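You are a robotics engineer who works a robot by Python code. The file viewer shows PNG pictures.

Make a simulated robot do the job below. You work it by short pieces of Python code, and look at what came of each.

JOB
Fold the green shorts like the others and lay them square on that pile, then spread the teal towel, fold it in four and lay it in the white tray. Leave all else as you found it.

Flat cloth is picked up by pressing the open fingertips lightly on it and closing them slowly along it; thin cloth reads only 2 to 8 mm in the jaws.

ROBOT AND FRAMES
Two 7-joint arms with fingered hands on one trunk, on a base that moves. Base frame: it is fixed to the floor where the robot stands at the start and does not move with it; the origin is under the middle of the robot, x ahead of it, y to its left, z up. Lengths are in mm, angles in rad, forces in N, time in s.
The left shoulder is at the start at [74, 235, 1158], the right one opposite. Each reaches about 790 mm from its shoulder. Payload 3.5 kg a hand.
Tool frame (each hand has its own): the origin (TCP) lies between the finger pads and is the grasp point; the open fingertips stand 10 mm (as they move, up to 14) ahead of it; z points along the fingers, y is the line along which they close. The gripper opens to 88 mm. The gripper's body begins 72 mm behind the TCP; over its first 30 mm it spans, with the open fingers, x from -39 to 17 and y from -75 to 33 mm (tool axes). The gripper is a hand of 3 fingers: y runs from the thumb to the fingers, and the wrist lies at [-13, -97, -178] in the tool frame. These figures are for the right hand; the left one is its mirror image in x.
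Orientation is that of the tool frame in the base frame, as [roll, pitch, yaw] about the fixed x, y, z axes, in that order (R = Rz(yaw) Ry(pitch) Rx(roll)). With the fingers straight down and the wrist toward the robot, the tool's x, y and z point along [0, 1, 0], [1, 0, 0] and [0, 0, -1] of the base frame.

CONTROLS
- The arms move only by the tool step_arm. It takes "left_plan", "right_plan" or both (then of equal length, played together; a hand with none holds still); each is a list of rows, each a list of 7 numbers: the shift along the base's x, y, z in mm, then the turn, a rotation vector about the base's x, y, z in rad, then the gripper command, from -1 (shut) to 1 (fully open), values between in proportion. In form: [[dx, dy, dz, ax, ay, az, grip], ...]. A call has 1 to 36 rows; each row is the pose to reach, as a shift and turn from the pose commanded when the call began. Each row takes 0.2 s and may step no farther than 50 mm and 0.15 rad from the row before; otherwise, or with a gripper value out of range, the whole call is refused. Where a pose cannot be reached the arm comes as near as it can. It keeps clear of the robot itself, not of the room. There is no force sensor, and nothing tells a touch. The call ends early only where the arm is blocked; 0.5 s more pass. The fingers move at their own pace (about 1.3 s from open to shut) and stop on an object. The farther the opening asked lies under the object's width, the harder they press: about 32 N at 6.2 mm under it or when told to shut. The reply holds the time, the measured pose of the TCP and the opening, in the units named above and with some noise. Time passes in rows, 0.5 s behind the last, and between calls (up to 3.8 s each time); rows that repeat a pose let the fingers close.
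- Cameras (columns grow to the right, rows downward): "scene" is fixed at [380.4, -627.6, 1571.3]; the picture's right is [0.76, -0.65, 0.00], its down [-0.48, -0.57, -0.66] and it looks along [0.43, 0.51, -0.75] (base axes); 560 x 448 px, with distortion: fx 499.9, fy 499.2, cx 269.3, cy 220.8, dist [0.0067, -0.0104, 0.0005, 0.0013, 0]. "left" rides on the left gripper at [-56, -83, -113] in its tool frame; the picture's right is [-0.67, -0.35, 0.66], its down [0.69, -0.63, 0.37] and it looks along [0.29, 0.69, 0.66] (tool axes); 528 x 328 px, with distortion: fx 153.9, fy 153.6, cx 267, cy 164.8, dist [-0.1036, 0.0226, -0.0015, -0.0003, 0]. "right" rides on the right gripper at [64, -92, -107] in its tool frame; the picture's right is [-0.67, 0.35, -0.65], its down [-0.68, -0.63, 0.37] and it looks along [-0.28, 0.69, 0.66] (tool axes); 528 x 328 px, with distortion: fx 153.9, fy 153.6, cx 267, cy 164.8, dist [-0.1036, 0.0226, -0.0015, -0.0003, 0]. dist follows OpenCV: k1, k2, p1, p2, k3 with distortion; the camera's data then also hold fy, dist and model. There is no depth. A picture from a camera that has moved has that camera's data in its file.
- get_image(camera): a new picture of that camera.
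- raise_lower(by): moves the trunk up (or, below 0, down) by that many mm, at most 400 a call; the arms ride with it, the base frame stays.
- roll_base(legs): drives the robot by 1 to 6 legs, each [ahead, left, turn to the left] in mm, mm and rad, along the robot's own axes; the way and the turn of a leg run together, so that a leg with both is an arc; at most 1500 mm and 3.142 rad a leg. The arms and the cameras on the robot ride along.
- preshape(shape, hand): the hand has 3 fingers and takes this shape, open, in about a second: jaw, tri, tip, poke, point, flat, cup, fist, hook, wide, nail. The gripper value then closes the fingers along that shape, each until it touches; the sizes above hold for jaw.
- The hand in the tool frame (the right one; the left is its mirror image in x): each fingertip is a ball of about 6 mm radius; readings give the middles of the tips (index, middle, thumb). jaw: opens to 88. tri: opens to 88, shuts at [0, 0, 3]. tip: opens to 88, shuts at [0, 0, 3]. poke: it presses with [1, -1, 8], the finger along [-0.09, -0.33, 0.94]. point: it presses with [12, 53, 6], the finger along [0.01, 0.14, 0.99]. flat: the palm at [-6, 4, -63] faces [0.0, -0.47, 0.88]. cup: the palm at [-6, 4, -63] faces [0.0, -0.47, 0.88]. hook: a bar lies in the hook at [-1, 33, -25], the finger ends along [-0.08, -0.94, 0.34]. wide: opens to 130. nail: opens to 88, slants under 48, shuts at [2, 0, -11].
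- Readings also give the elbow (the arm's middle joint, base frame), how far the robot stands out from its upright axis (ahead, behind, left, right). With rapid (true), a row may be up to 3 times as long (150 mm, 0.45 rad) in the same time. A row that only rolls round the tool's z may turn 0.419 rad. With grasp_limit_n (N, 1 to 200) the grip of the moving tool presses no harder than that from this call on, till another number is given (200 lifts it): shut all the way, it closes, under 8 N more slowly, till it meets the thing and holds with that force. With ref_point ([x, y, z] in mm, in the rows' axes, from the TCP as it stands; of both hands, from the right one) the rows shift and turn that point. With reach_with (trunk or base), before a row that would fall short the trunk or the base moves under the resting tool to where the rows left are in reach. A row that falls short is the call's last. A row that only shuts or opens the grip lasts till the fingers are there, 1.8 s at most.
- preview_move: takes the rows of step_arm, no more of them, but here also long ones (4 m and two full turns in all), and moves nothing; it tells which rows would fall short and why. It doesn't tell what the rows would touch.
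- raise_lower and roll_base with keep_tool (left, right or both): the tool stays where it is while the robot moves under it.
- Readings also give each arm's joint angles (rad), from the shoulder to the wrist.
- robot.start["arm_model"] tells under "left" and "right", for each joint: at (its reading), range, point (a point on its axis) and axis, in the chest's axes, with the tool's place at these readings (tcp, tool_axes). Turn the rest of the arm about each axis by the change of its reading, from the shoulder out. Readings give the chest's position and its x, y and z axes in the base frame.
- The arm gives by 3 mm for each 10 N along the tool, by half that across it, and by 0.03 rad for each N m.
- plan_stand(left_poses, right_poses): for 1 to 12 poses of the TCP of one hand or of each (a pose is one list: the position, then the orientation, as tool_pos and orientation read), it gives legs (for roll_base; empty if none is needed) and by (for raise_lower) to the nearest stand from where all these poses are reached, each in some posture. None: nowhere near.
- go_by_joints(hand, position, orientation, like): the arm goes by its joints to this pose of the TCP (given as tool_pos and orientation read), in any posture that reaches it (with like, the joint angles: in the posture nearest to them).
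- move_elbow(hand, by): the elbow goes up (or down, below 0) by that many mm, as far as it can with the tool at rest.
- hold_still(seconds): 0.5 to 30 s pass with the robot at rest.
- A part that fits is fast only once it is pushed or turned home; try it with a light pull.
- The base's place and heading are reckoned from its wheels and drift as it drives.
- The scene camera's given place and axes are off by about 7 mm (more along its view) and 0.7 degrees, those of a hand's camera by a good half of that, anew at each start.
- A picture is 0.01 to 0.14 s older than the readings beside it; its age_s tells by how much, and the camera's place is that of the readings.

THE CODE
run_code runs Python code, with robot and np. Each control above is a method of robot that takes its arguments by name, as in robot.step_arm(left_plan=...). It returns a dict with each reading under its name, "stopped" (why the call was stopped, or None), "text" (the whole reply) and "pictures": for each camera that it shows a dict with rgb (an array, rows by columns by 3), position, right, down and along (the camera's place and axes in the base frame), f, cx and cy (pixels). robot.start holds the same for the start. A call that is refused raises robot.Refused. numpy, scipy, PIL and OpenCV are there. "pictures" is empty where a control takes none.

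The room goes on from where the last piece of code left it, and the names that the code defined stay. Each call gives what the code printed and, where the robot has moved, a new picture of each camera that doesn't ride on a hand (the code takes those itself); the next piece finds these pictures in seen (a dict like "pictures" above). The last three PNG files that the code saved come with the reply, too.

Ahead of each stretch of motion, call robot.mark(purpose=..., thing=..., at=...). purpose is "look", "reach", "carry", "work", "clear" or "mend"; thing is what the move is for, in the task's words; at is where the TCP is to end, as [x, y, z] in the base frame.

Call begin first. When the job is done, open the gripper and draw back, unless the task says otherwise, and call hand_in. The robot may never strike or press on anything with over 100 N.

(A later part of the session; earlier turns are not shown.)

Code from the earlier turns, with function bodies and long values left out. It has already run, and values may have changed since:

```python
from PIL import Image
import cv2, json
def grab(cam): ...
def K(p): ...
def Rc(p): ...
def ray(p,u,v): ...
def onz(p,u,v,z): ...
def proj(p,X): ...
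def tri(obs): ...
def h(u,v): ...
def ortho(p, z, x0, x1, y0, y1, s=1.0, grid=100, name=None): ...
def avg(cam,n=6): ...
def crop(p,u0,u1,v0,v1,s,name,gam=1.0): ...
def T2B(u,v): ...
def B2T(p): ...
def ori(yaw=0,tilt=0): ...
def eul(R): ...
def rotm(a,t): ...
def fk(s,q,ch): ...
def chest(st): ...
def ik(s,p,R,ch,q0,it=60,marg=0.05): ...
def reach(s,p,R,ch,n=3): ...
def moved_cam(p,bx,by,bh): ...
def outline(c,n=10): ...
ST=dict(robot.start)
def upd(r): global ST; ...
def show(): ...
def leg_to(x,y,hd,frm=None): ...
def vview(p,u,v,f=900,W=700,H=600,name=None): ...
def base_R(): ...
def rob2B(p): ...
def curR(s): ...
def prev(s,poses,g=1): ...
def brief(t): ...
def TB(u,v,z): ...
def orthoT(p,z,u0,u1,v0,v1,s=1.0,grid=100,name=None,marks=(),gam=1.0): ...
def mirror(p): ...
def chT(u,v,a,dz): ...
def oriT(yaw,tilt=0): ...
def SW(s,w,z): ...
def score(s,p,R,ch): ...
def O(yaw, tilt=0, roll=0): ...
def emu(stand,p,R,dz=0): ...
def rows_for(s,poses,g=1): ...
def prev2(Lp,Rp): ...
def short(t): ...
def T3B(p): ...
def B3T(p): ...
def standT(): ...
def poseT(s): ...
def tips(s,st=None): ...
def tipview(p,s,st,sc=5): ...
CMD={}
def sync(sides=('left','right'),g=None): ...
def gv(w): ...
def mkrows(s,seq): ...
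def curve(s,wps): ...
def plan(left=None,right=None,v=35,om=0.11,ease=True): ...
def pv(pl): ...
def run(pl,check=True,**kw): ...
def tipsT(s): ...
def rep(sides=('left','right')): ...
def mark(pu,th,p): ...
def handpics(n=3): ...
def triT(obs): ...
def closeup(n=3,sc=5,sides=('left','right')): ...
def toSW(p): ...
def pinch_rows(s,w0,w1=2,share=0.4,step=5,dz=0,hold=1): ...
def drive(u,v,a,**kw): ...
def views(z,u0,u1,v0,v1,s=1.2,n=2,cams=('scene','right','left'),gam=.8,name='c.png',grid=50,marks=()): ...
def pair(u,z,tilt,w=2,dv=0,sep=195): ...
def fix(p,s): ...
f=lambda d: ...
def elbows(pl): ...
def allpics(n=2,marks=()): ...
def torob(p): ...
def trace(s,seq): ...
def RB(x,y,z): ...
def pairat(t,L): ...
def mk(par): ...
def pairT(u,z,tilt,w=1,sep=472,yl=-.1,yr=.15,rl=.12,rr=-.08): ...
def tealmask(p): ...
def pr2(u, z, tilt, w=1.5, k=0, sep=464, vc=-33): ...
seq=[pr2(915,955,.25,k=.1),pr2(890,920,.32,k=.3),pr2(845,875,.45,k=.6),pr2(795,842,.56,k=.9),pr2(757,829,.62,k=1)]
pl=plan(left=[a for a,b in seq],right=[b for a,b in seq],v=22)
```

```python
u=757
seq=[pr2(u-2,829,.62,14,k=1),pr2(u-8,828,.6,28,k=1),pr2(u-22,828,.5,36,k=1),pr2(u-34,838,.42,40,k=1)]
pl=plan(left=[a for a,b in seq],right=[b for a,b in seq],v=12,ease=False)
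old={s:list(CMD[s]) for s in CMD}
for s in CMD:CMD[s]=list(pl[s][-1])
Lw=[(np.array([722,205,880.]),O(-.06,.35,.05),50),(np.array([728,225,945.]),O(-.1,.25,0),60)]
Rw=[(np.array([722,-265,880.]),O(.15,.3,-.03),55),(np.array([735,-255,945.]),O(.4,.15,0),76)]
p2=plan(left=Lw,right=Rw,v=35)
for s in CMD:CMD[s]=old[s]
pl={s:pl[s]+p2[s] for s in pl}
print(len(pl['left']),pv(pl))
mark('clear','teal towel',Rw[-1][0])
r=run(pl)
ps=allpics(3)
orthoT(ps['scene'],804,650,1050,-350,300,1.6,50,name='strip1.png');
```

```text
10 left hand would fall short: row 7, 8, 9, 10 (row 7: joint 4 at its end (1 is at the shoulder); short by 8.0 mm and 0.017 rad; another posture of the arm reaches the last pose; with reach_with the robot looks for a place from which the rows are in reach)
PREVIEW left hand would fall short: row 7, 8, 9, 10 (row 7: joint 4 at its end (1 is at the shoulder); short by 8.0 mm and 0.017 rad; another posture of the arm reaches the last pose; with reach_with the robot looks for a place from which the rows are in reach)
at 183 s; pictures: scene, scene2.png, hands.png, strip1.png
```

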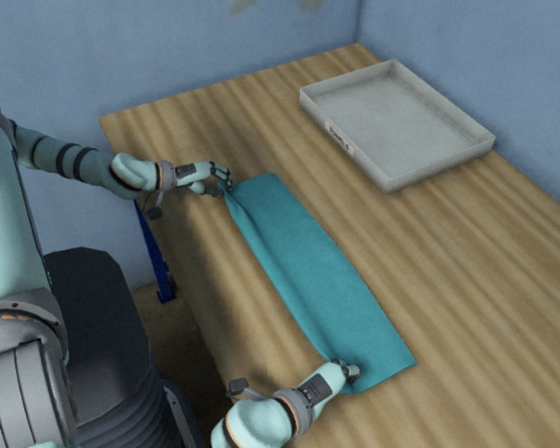

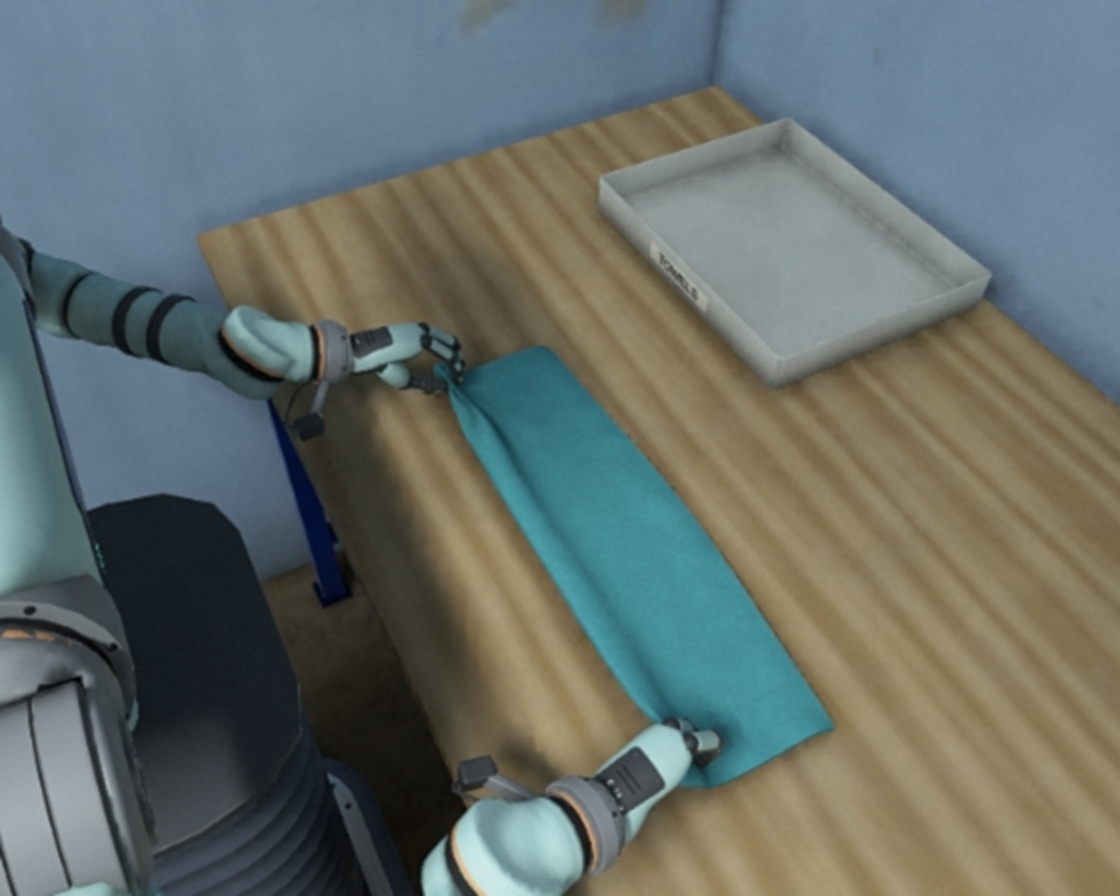

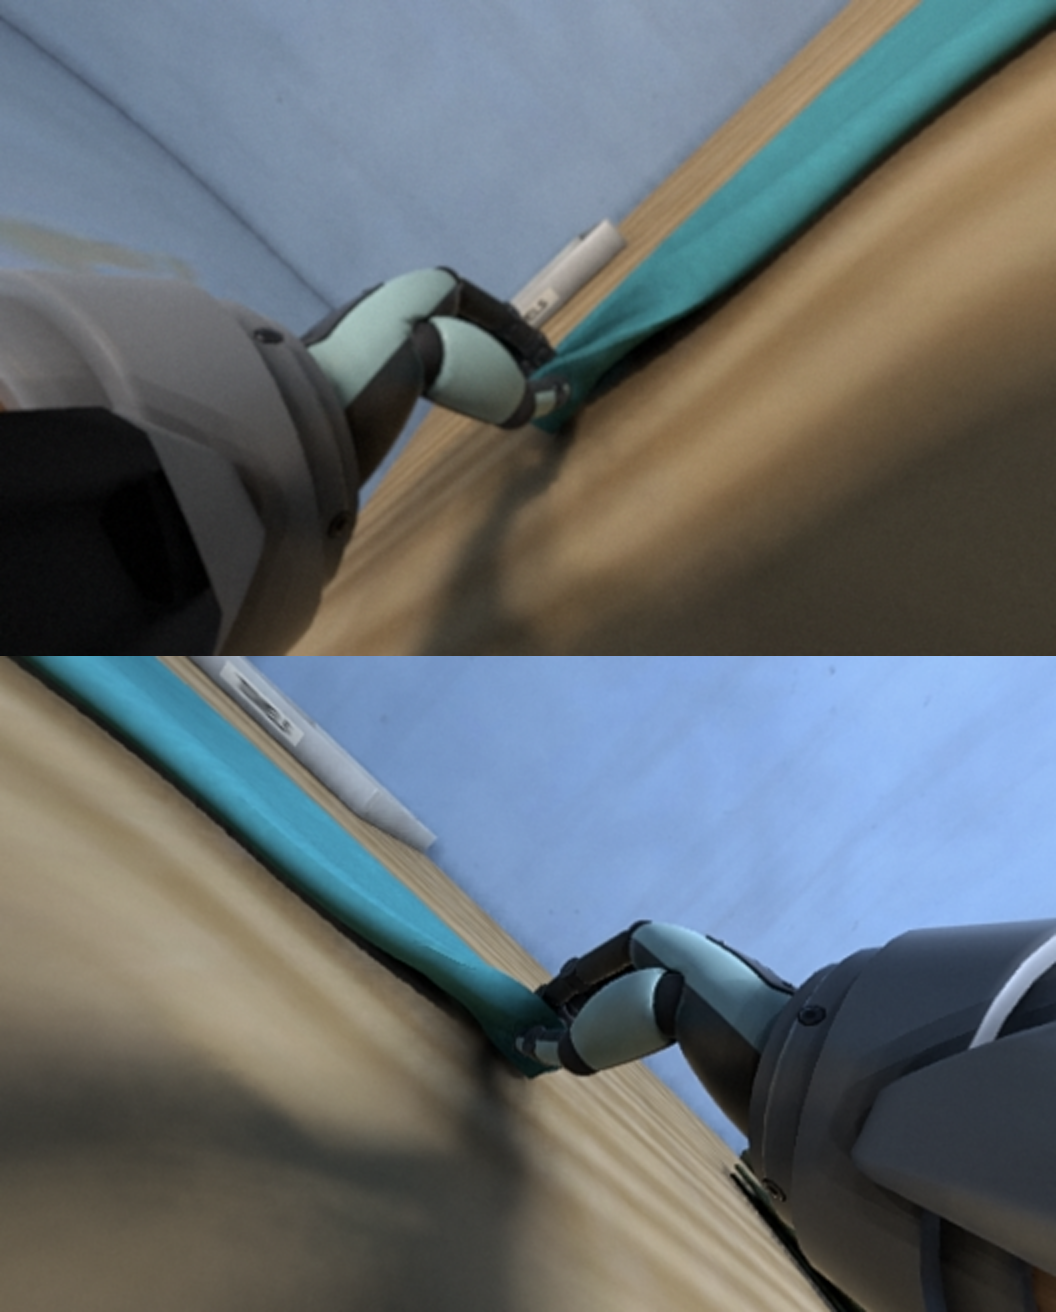

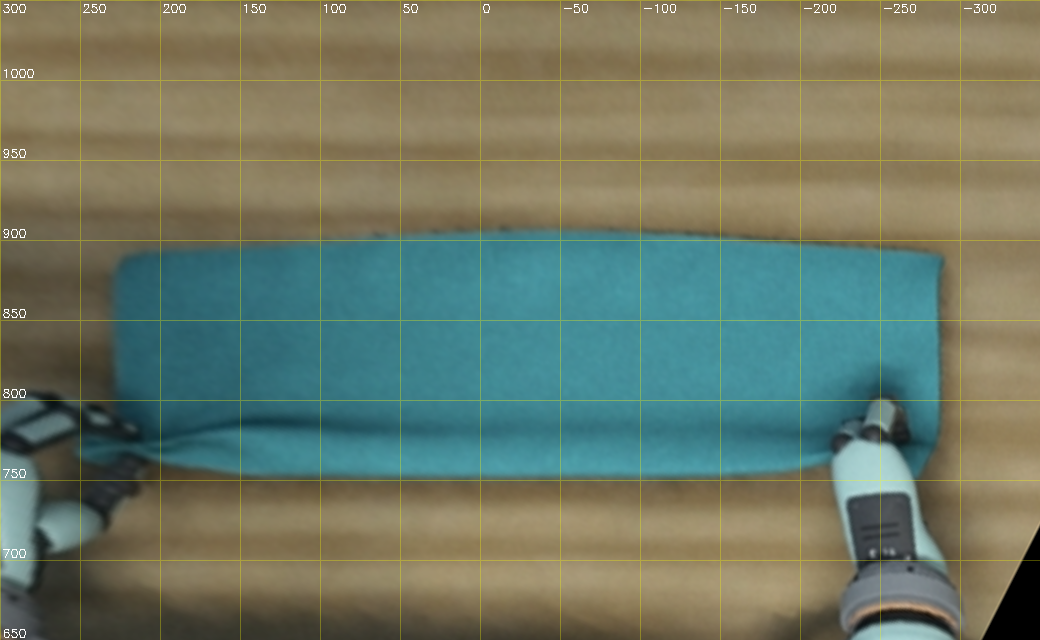

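```python
def chain(*segs):
    old={s:list(CMD[s]) for s in CMD};out={}
    for kw in segs:
        p=plan(**kw)
        for s in p:
            out[s]=out.get(s,[])+p[s];CMD[s]=list(p[s][-1])
    for s in CMD:CMD[s]=old[s]
    return out
u=757
seq=[pr2(u-2,829,.62,14,k=1),pr2(u-8,828,.6,28,k=1),pr2(u-22,828,.5,36,k=1),pr2(u-34,838,.4,40,k=1)]
Lw=[(np.array([726,208,880.]),O(-.06,.22,.05),50),(np.array([760,240,945.]),O(-.1,.15,0),60)]
Rw=[(np.array([726,-265,880.]),O(.15,.22,-.03),55),(np.array([760,-255,945.]),O(.4,.1,0),76)]
pl=chain(dict(left=[a for a,b in seq],right=[b for a,b in seq],v=12,ease=False),dict(left=Lw,right=Rw,v=35))
print(len(pl['left']),pv(pl))
mark('clear','teal towel',Rw[-1][0])
r=run(pl)
if r:
    ps=allpics(3)
    orthoT(ps['scene'],804,650,1050,-350,300,1.6,50,name='strip1.png');
```

```text
11 every row is in reach
left t 186.2 pos [760.2 239.6 945.8] err [ 0.2 -0.4  0.8] rot 0.006 w 59.0 tipz [948.3 948.2 938.6] elbow [ 475.  495. 1057.]
right t 186.2 pos [ 760.3 -254.6  945.9] err [0.3 0.4 0.9] rot 0.002 w 77.8 tipz [946.6 946.4 938.6] elbow [ 489. -543. 1120.]
at 186 s; pictures: scene, scene2.png, hands.png, strip1.png
```

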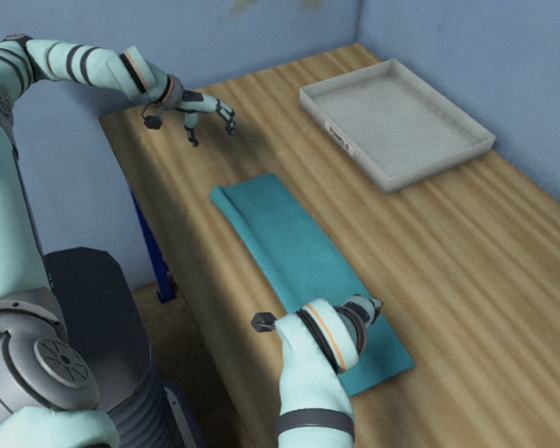

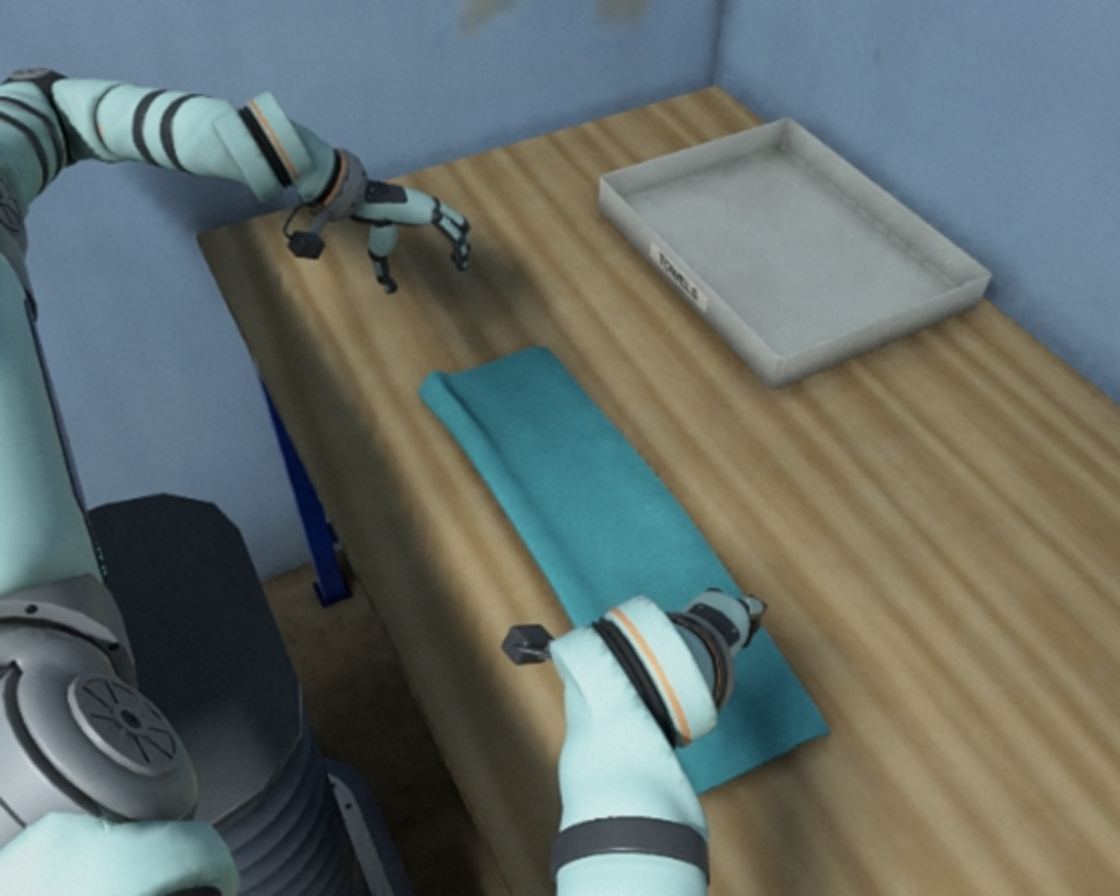

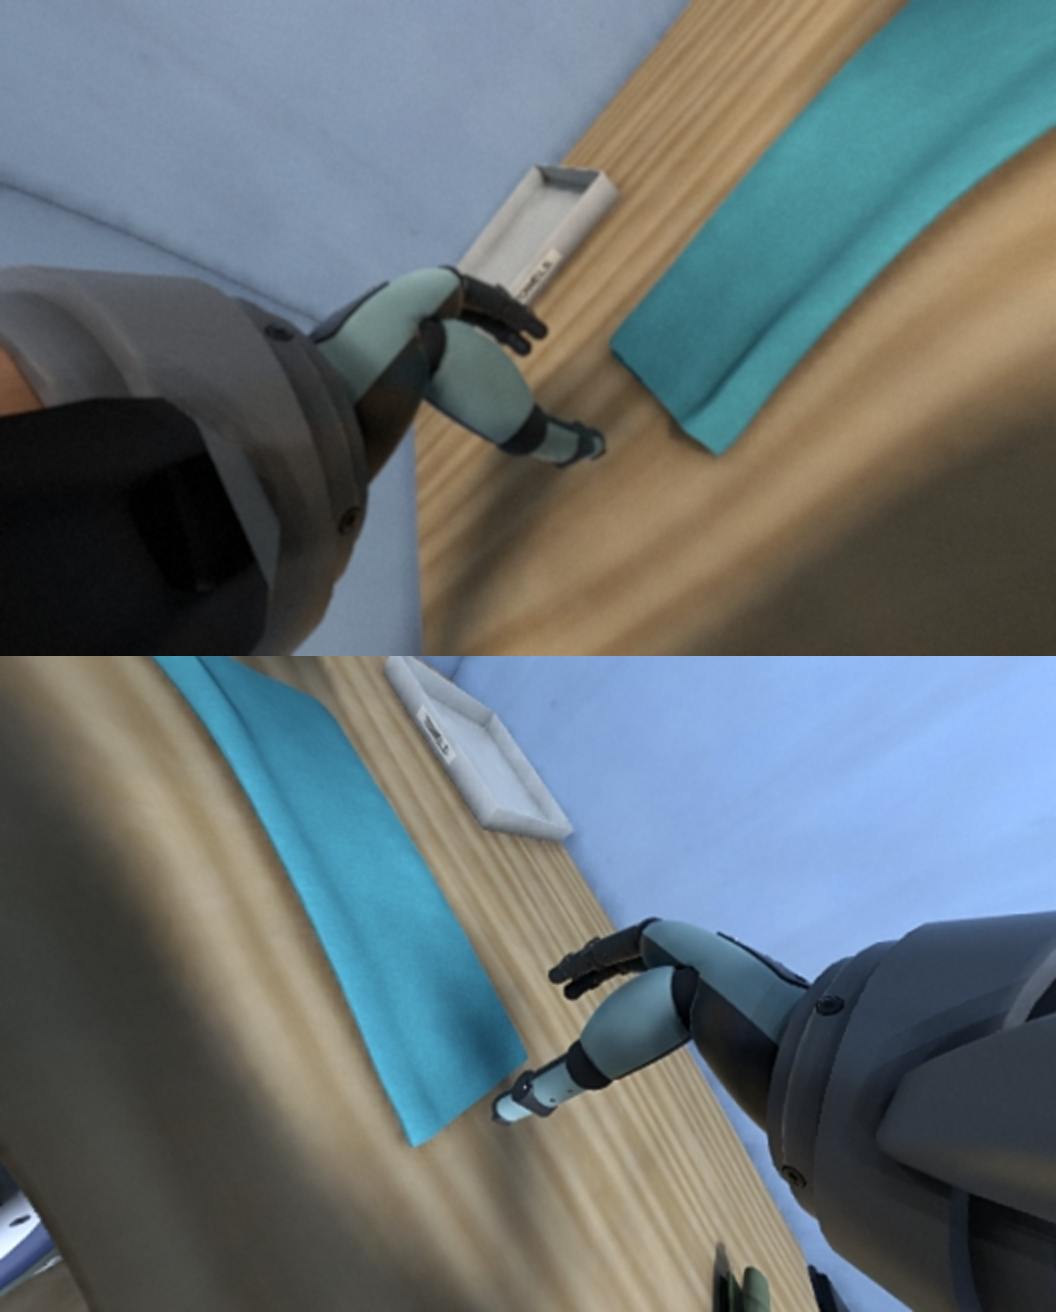

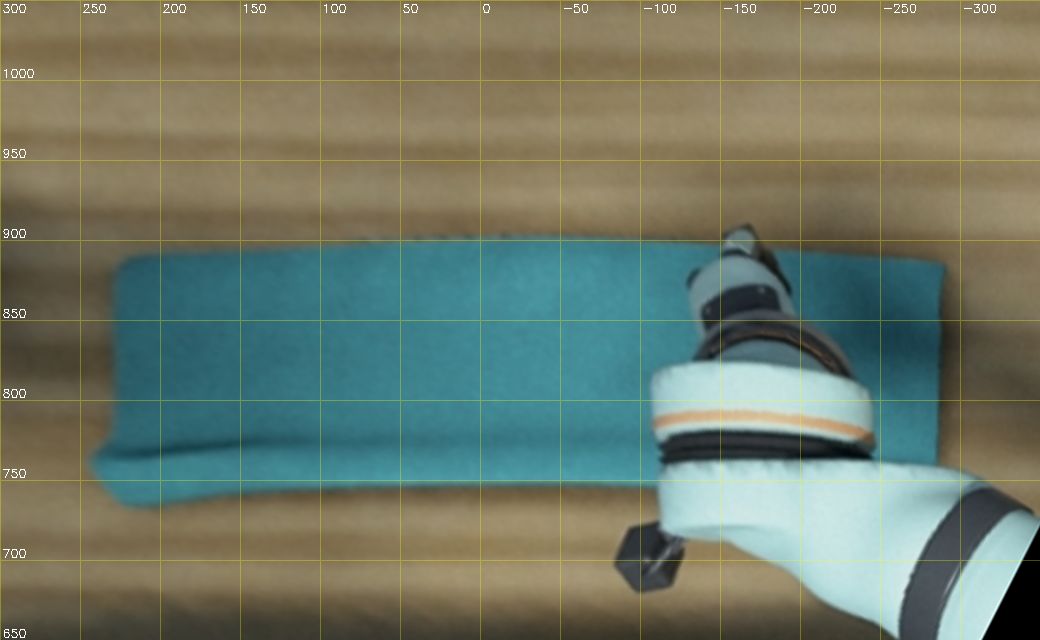

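```python
ps={c:fix(avg(c,4),c) for c in('scene','left','right')}
Image.fromarray(np.vstack([orthoT(ps[c],805,700,940,-340,300,1.7,50,gam=.8) for c in('scene','left','right')])).save('strip2.png')
for c in ps:
    im=orthoT(ps[c],805,700,940,-340,300,1.0,100000);m=tealmask(im)
    print(c)
    for uu in(770,800,830,860,880):
        row=np.where(m[940-uu])[0]
        if len(row):print('  u',uu,'v',300-row.min(),300-row.max())
    for vv in(200,100,0,-30,-100,-200,-270):
        col=np.where(m[:,300-vv])[0]
        if len(col):print('  v',vv,'u',940-col.max(),940-col.min())
print(ST.keys())
print({k:ST[k] for k in ST if 'stand' in k or 'chest' in k or 'trunk' in k})
```

```text
scene
  u 770 v 232 -285
  u 800 v 224 -285
  u 830 v 225 -287
  u 860 v 225 -286
  u 880 v 223 -289
  v 200 u 737 889
  v 100 u 747 893
  v -30 u 750 899
  v -100 u 748 897
  v -200 u 765 890
  v -270 u 761 886
left
  u 770 v 224 -63
  u 800 v 223 -109
  u 830 v 225 -142
  u 860 v 226 -162
  u 880 v 223 -175
  v 200 u 744 894
  v 100 u 755 900
  v -30 u 759 907
  v -100 u 794 907
right
  u 770 v 201 -288
  u 800 v 230 -288
  u 830 v 226 -289
  u 860 v 227 -289
  u 880 v 224 -289
  v 200 u 769 889
  v 100 u 748 895
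  v -30 u 753 903
  v -100 u 752 901
  v -200 u 746 897
  v -270 u 739 892
dict_keys(['stopped', 'text', 'clock', 'left_tool_pos', 'left_orientation', 'left_grip_width', 'left_shape', 'left_fingertips', 'left_joint angles', 'left_elbow', 'right_tool_pos', 'right_orientation', 'right_grip_width', 'right_shape', 'right_fingertips', 'right_joint angles', 'right_elbow', 'trunk travel left (down, up)', 'robot x, y, heading', 'stands out', 'chest position', 'chest axes', 'pictures', 'arm_model', "left joints allow a turn about the tool's z of", "right joints allow a turn about the tool's z of", 'stopped in leg 1'])
{'trunk travel left (down, up)': [-224.0, 230.0], 'stands out': [500.0, 260.0, 590.0, 590.0], 'chest position': [324.6, -96.3, 1147.3], 'chest axes': [[0.9645, -0.2222, -0.1425], [0.2245, 0.9745, 0.0001], [0.1388, -0.0321, 0.9898]]}
at 186 s; pictures: strip2.png
```

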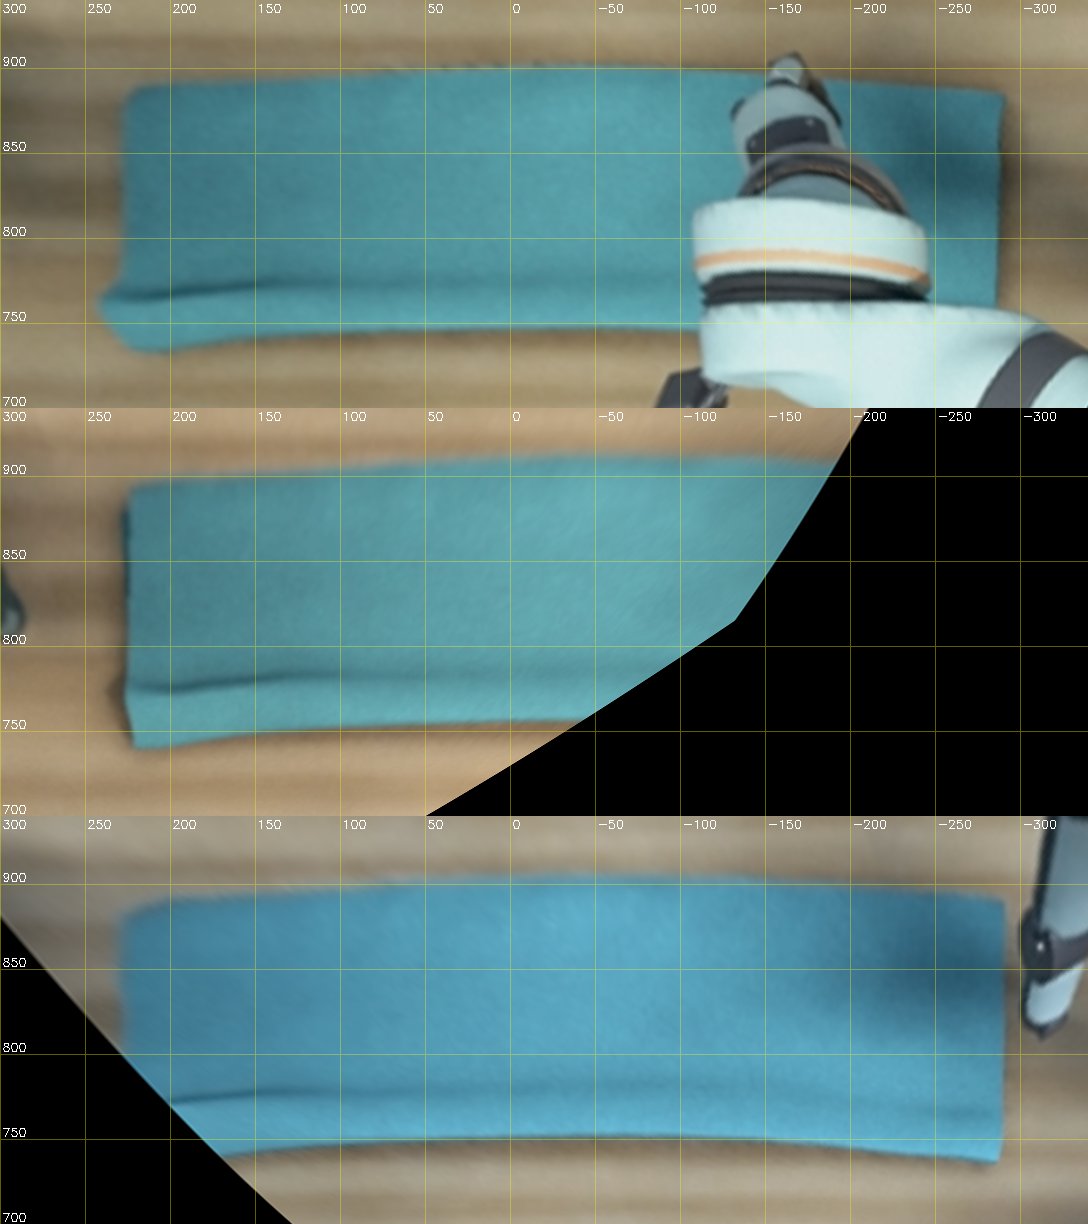

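```python
p=ps['scene']
im=p['rgb'][230:448,0:260]
im=(255*(im/255.)**.55).astype(np.uint8)
Image.fromarray(cv2.resize(im,None,fx=4,fy=4,interpolation=cv2.INTER_CUBIC)).save('body1.png')
Image.fromarray(np.hstack([orthoT(p,z,150,750,-300,300,.8,50,gam=.5) for z in(400,550,700)])).save('body2.png')
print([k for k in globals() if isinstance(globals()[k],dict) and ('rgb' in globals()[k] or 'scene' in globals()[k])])
```

```text
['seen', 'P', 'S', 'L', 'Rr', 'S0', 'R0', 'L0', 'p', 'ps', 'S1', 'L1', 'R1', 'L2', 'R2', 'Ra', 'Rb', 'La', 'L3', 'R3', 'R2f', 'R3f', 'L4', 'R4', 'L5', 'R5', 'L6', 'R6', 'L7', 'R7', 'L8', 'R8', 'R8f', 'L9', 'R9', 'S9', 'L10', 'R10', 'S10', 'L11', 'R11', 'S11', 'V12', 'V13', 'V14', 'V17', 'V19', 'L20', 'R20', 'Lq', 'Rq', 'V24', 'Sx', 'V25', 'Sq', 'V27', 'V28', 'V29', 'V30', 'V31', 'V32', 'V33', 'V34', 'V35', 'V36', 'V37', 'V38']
at 186 s; pictures: body1.png, body2.png
```

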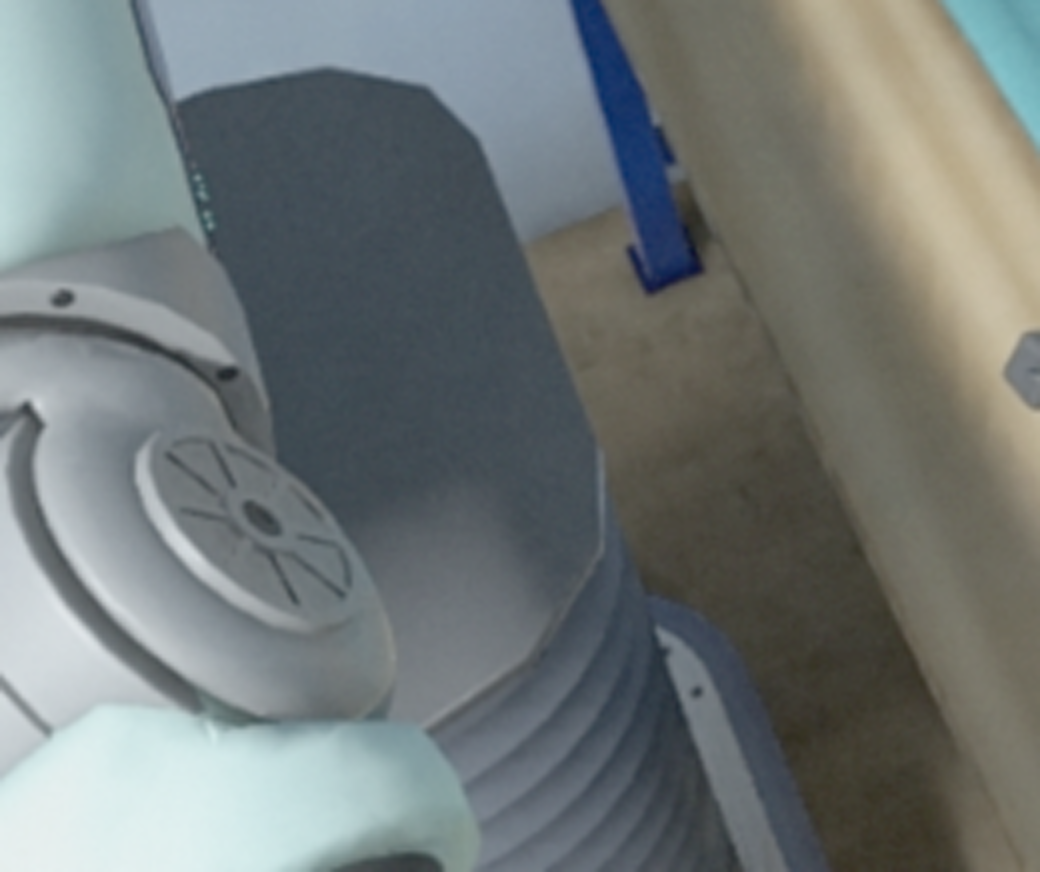

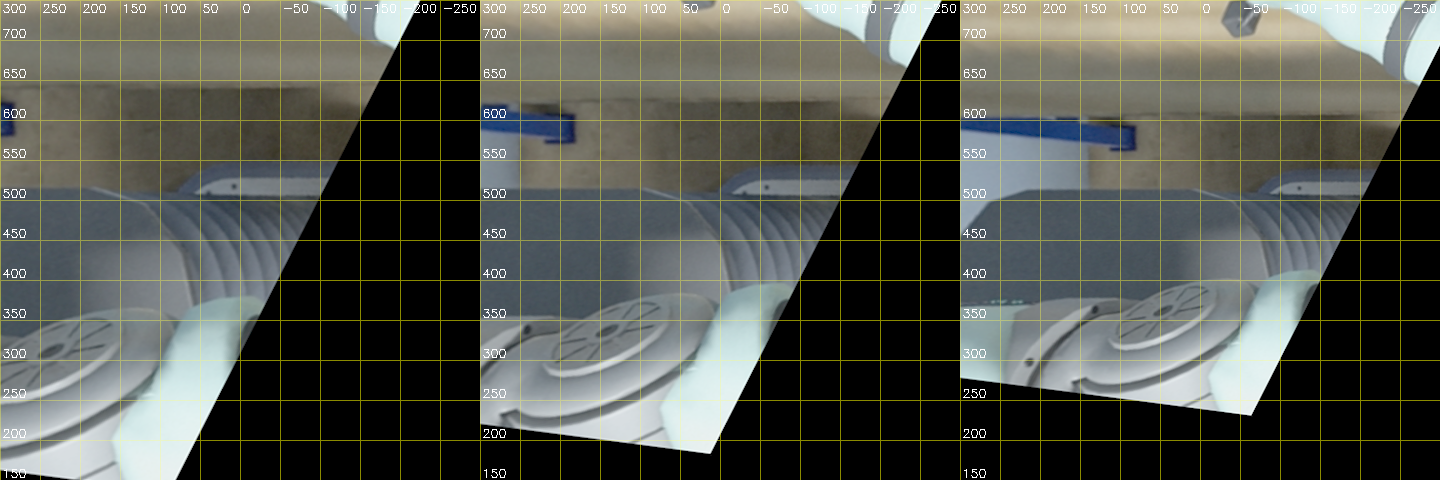

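```python
V=np.array([(215,88),(328,67),(428,87),(478,137),(600,450),(603,552),(535,655),(425,728)],float)
px=(V+.5)/4-.5+[0,230]
st=standT()
for z in(800,840,880,920):
    P_=np.array([B3T(onz(ps['scene'],a,b,z)) for a,b in px])
    print(z,(P_[:,:2]-st[:2]).round().tolist())
# table front edge
for a,b in[(610,5),(700,205),(830,480),(990,790)]:
    a,b=(np.array([a,b])+.5)/4-.5+[0,230];print('edge',B3T(onz(ps['scene'],a,b,801)).round())
Image.fromarray(np.hstack([orthoT(ps['scene'],847,1020,1420,0,470,1.2,50),orthoT(ps['scene'],804,1020,1420,0,470,1.2,50)])).save('tray1.png')
for z in(1100,950,830,700,550):
    p_,R_=emu((0,0,0),(1000,-235,z),O(0,0,0))
    r_=robot.plan_stand(right_poses=[[float(x) for x in list(p_)+list(R_.as_euler('xyz'))]])
    print(z,r_['text'][:300])
```

```text
800 [[82.0, 238.0], [134.0, 226.0], [174.0, 191.0], [188.0, 150.0], [188.0, -35.0], [175.0, -80.0], [137.0, -109.0], [91.0, -118.0]]
840 [[87.0, 200.0], [136.0, 189.0], [175.0, 155.0], [188.0, 117.0], [188.0, -59.0], [175.0, -101.0], [140.0, -129.0], [96.0, -137.0]]
880 [[92.0, 162.0], [139.0, 151.0], [175.0, 120.0], [187.0, 84.0], [188.0, -82.0], [176.0, -122.0], [142.0, -149.0], [101.0, -156.0]]
920 [[97.0, 124.0], [142.0, 114.0], [176.0, 85.0], [187.0, 50.0], [187.0, -106.0], [176.0, -144.0], [145.0, -168.0], [106.0, -176.0]]
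edge [595. 184. 801.]
edge [593.  47. 801.]
edge [ 594. -109.  801.]
edge [ 599. -254.  801.]
1100 legs: None
by: None
950 legs: [[150.0, -75.0, 0.0], [0.0, 0.0, 0.524]]
by: -100.0
830 legs: [[150.0, -75.0, 0.0], [0.0, 0.0, 0.524]]
by: -100.0
700 legs: None
by: None
550 legs: None
by: None
at 186 s; pictures: scene, tray1.png
```

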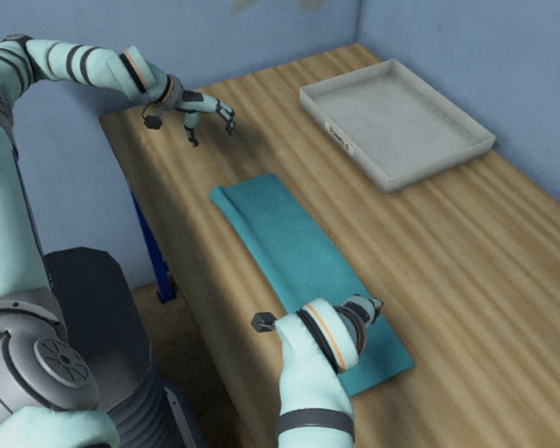

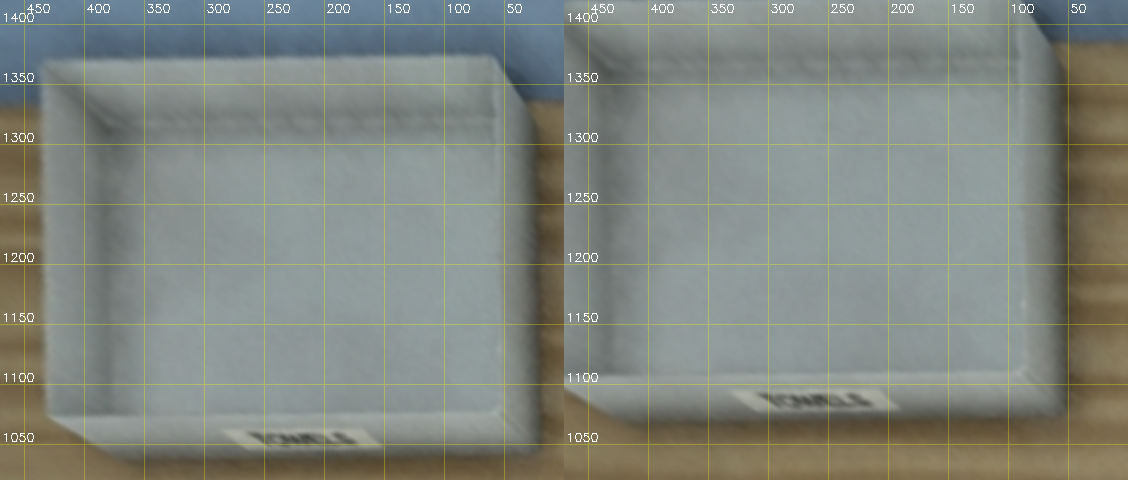

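```python
PV=np.array([(92,162),(139,151),(175,120),(187,84)],float)
ext=lambda a:max(PV@[np.cos(a),np.sin(a)])
def laypath(u,rl=.3):
    return [(np.array([u,v,z],float),O(np.pi/2,t,rl)) for v,z,t in[(398,1095,.1),(385,1045,.12),(350,1000,.16),(290,945,.22),(220,882,.3),(148,834,.35),(125,836,.25),(120,900,.2)]]
s0=standT()
def seqfor(S,hold,u,rl=.3):
    q=[emu(s0,(821,-31,860),O(np.pi/2,0,.1)),emu(s0,(821,-31,812),O(np.pi/2,0,.1)),emu(s0,(821,-31,1050),O(np.pi/2,0,.15)),emu(s0,*hold)]
    for k in np.linspace(0,1,7)[1:]:q.append(emu(s0+(np.array(S)-s0)*k,*hold))
    q+=[emu(S,*a) for a in laypath(u,rl)]
    return q
hold=((940,0,1100),O(np.pi/2,.05,.25))
for a in(1.0,1.2,1.4):
    ub=594-ext(a)-22
    vb=115-74*np.sin(a)+235*np.cos(a)
    for u in(1190,1220):
        S=(ub,vb,a)
        print(np.round(S,2),u,short(prev2(None,seqfor(S,hold,u)))[:330])
```

```text
[369.84 179.7    1.  ] 1190 ok
[369.84 179.7    1.  ] 1220 row 11: stretched; 17.0 mm and 0.0 rad
[380.89 131.18   1.2 ] 1190 ok
[380.89 131.18   1.2 ] 1220 ok
[396.72  82.02   1.4 ] 1190 ok
[396.72  82.02   1.4 ] 1220 ok
at 186 s; pictures: scene
```

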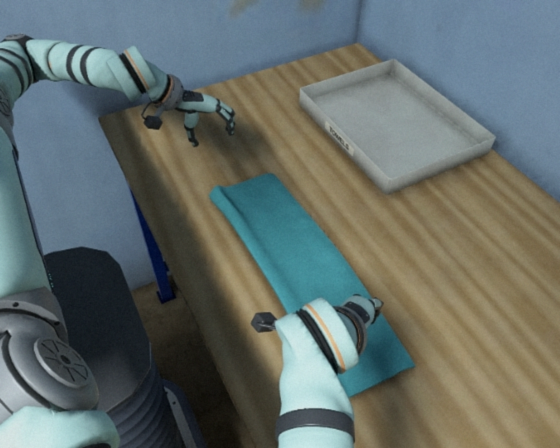

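```python
for rl in(.1,.2):
  hold=((900,0,1100),O(np.pi/2,.05,rl))
  for a,vb in((1.3,90),(1.45,50),(1.45,70),(1.57,30)):
    ub=594-ext(a)-22
    print(rl,np.round((ub,vb,a),2),[short(prev2(None,seqfor((ub,vb,a),hold,u,rl)))[:90] for u in(1185,1205,1220)])
for p_,R_ in[((715,190,930),O(-.3,0,0)),((700,170,930),O(-.4,0,0)),((690,180,900),O(-.3,0,0)),((670,160,880),O(-.4,0,0))]:
    pl=plan(left=[(np.array(p_,float),R_,60)]);print(p_,short(pv(pl)),elbows(pl)['left']['last'])
for a,b in[(400,25),(520,330),(430,260)]:print('wall/table',B3T(onz(ps['scene'],a/2,b/2,801)).round())
print('left table end',B3T(onz(ps['scene'],200/2,237/2,801)).round(),B3T(onz(ps['scene'],714/2,87/2,801)).round())
print('wall foot',B3T(onz(ps['scene'],(560+.5)/4-.5,(235+.5)/4-.5+230,0)).round(),'leg',B3T(onz(ps['scene'],(650+.5)/4-.5,(292+.5)/4-.5+230,0)).round())
```

```text
0.1 [389.32  90.     1.3 ] ['ok', 'row 11: stretched; 14.0 mm and 0.0 rad', 'row 11: stretched; 31.0 mm and 0.0 rad']
0.1 [400.09  50.     1.45] ['ok', 'row 11: stretched; 6.0 mm and 0.0 rad', 'row 11: stretched; 24.0 mm and 0.0 rad']
0.1 [400.09  70.     1.45] ['ok', 'ok', 'row 11: stretched; 17.0 mm and 0.0 rad']
0.1 [409.93  30.     1.57] ['ok', 'ok', 'row 11: stretched; 19.0 mm and 0.0 rad']
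0.2 [389.32  90.     1.3 ] ['ok', 'ok', 'row 11: stretched; 10.0 mm and 0.0 rad']
0.2 [400.09  50.     1.45] ['ok', 'ok', 'row 11: stretched; 5.0 mm and 0.0 rad']
0.2 [400.09  70.     1.45] ['ok', 'ok', 'ok']
0.2 [409.93  30.     1.57] ['ok', 'ok', 'ok']
(715, 190, 930) ok [ 501.  484. 1051. 1108.    0.]
(700, 170, 930) ok [ 495.  437.  965. 1108.    1.]
(690, 180, 900) row 3: joint 4 at its end; 10.0 mm and 0.017 rad [ 439.  305.  858. 1077.    4.]
(670, 160, 880) row 3: joint 4 at its end; 10.0 mm and 0.017 rad [ 403.  209.  842. 1055.    9.]
wall/table [1030. 1011.  801.]
wall/table [877. 261. 801.]
wall/table [835. 426. 801.]
left table end [596. 600. 801.] [1375.  613.  801.]
wall foot [554. 651.   0.] leg [608. 553.   0.]
at 186 s; pictures: scene
```

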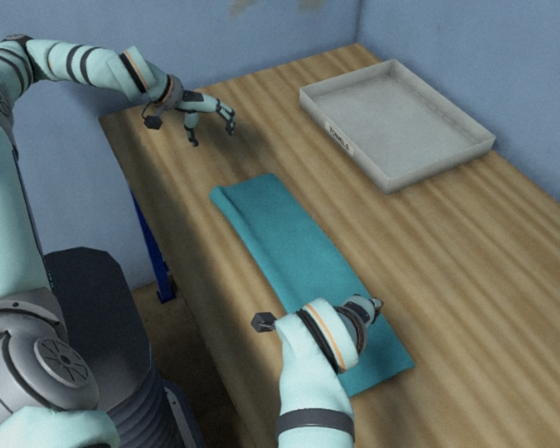

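```python
R2_=O(np.pi/2,.012,0)
tg=np.array([821,-31.5,812.5])
pl=chain(dict(right=[(np.array([805,-100,905.]),O(1.25,.04,0),76),(np.array([821,-33,850.]),R2_,76),(np.array([821,-31.5,826.]),R2_,76)],v=38,om=.13),dict(right=[(tg,R2_,76)],v=7,ease=False))
print(len(pl['right']),pv(pl),elbows(pl))
mark('reach','teal towel',tg)
r=run(pl)
if r:
    print(tipsT('right'))
    ps=allpics(3)
    orthoT(ps['scene'],806,700,940,-340,300,1.7,50,name='pin1.png',marks=tipsT('right'));
```

```text
13 every row is in reach {'right': {'low': array([ 642., -344., 1001.,  989.,    0.]), 'last': array([ 642., -344., 1001.,  989.,    0.]), 'vmax': np.float64(-344.0), 'q': array([ 1.05,  0.55, -0.94,  1.41,  1.81, -1.26, -0.41])}}
right t 189.2 pos [821.1 -30.3 814.9] err [0.1 1.2 2.4] rot 0.001 w 77.6 tipz [811.3 813.4 811. ] elbow [ 643. -347. 1003.]
[[815.05610926  12.55332007 811.3392764 ]
 [829.95632802  12.91801388 813.44414683]
 [821.40418983 -75.05358589 811.03612567]]
at 189 s; pictures: scene, scene2.png, hands.png, pin1.png
```

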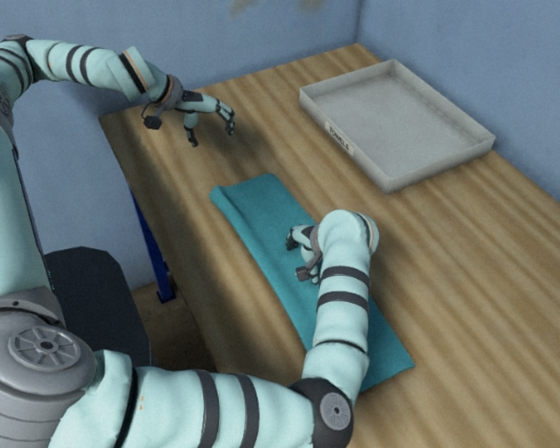

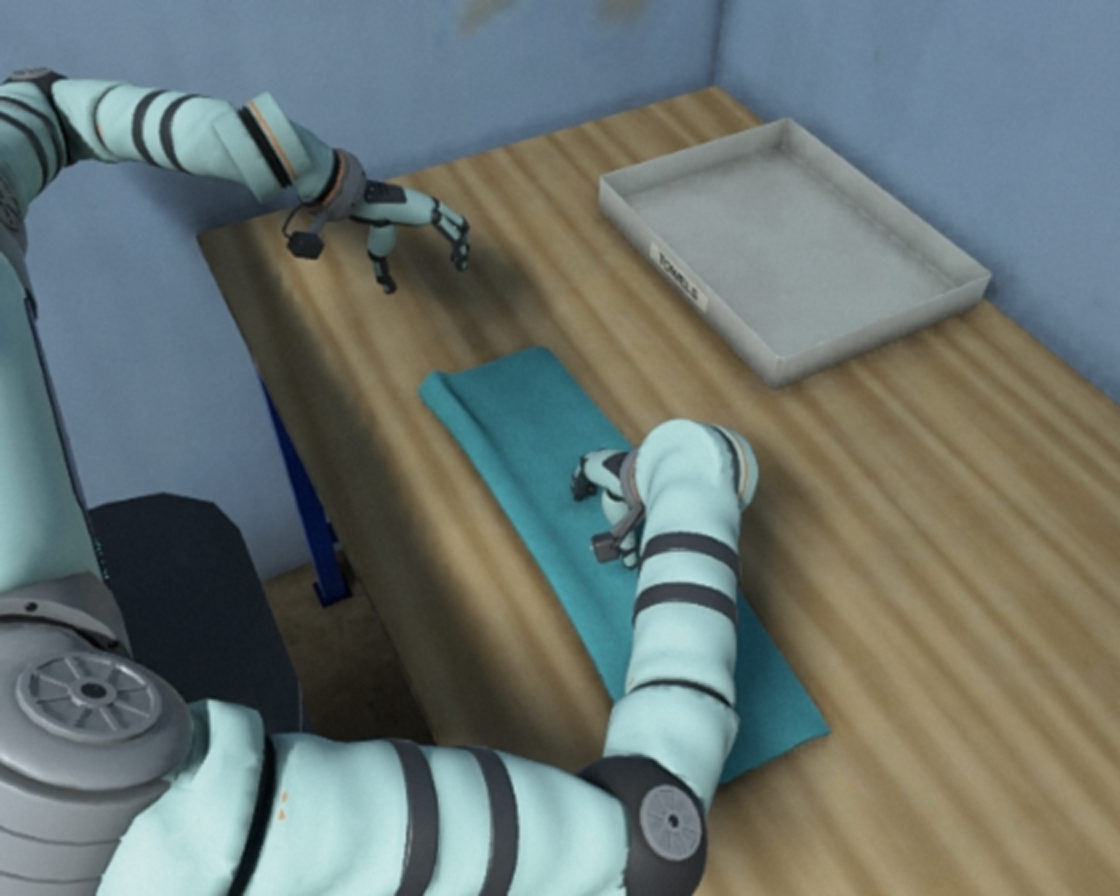

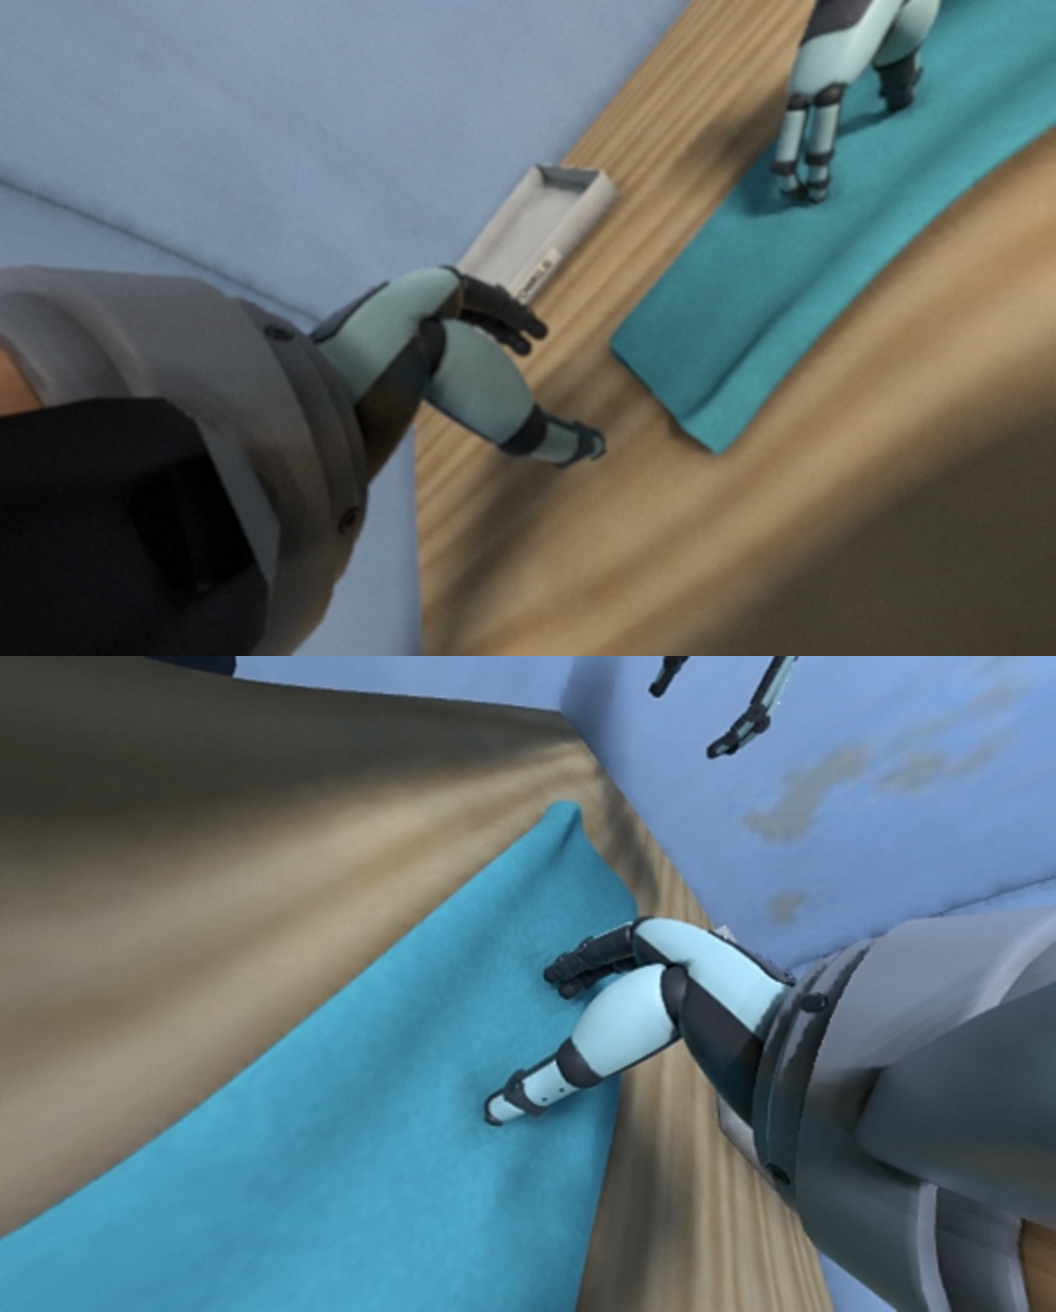

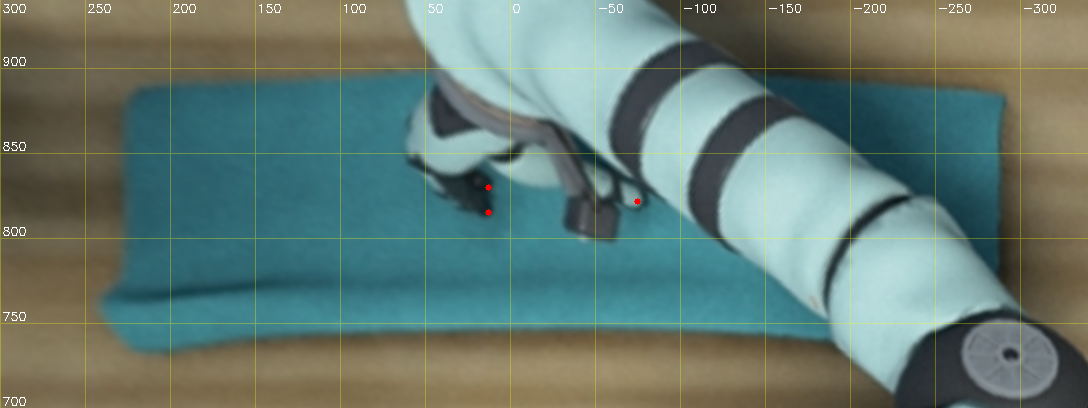

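```python
mark('work','teal towel',tg)
pl={'right':pinch_rows('right',76,1.5,share=0,step=5.5,hold=1)}
r=run(pl,grasp_limit_n=12)
print(tipsT('right'))
ps=allpics(3)
orthoT(ps['scene'],806,700,940,-340,300,1.7,50,name='pin2.png',marks=tipsT('right'));
```

```text
right t 193.7 pos [821.2 -29.8 815.2] err [0.2 1.7 2.7] rot 0.002 w 18.1 tipz [812.  812.3 814.1] elbow [ 643. -347. 1002.]
[[815.71930921 -16.51784247 811.97973159]
 [830.52060791 -14.33089503 812.30960679]
 [820.60642962 -38.25135941 814.08455838]]
at 194 s; pictures: scene, scene2.png, hands.png, pin2.png
```

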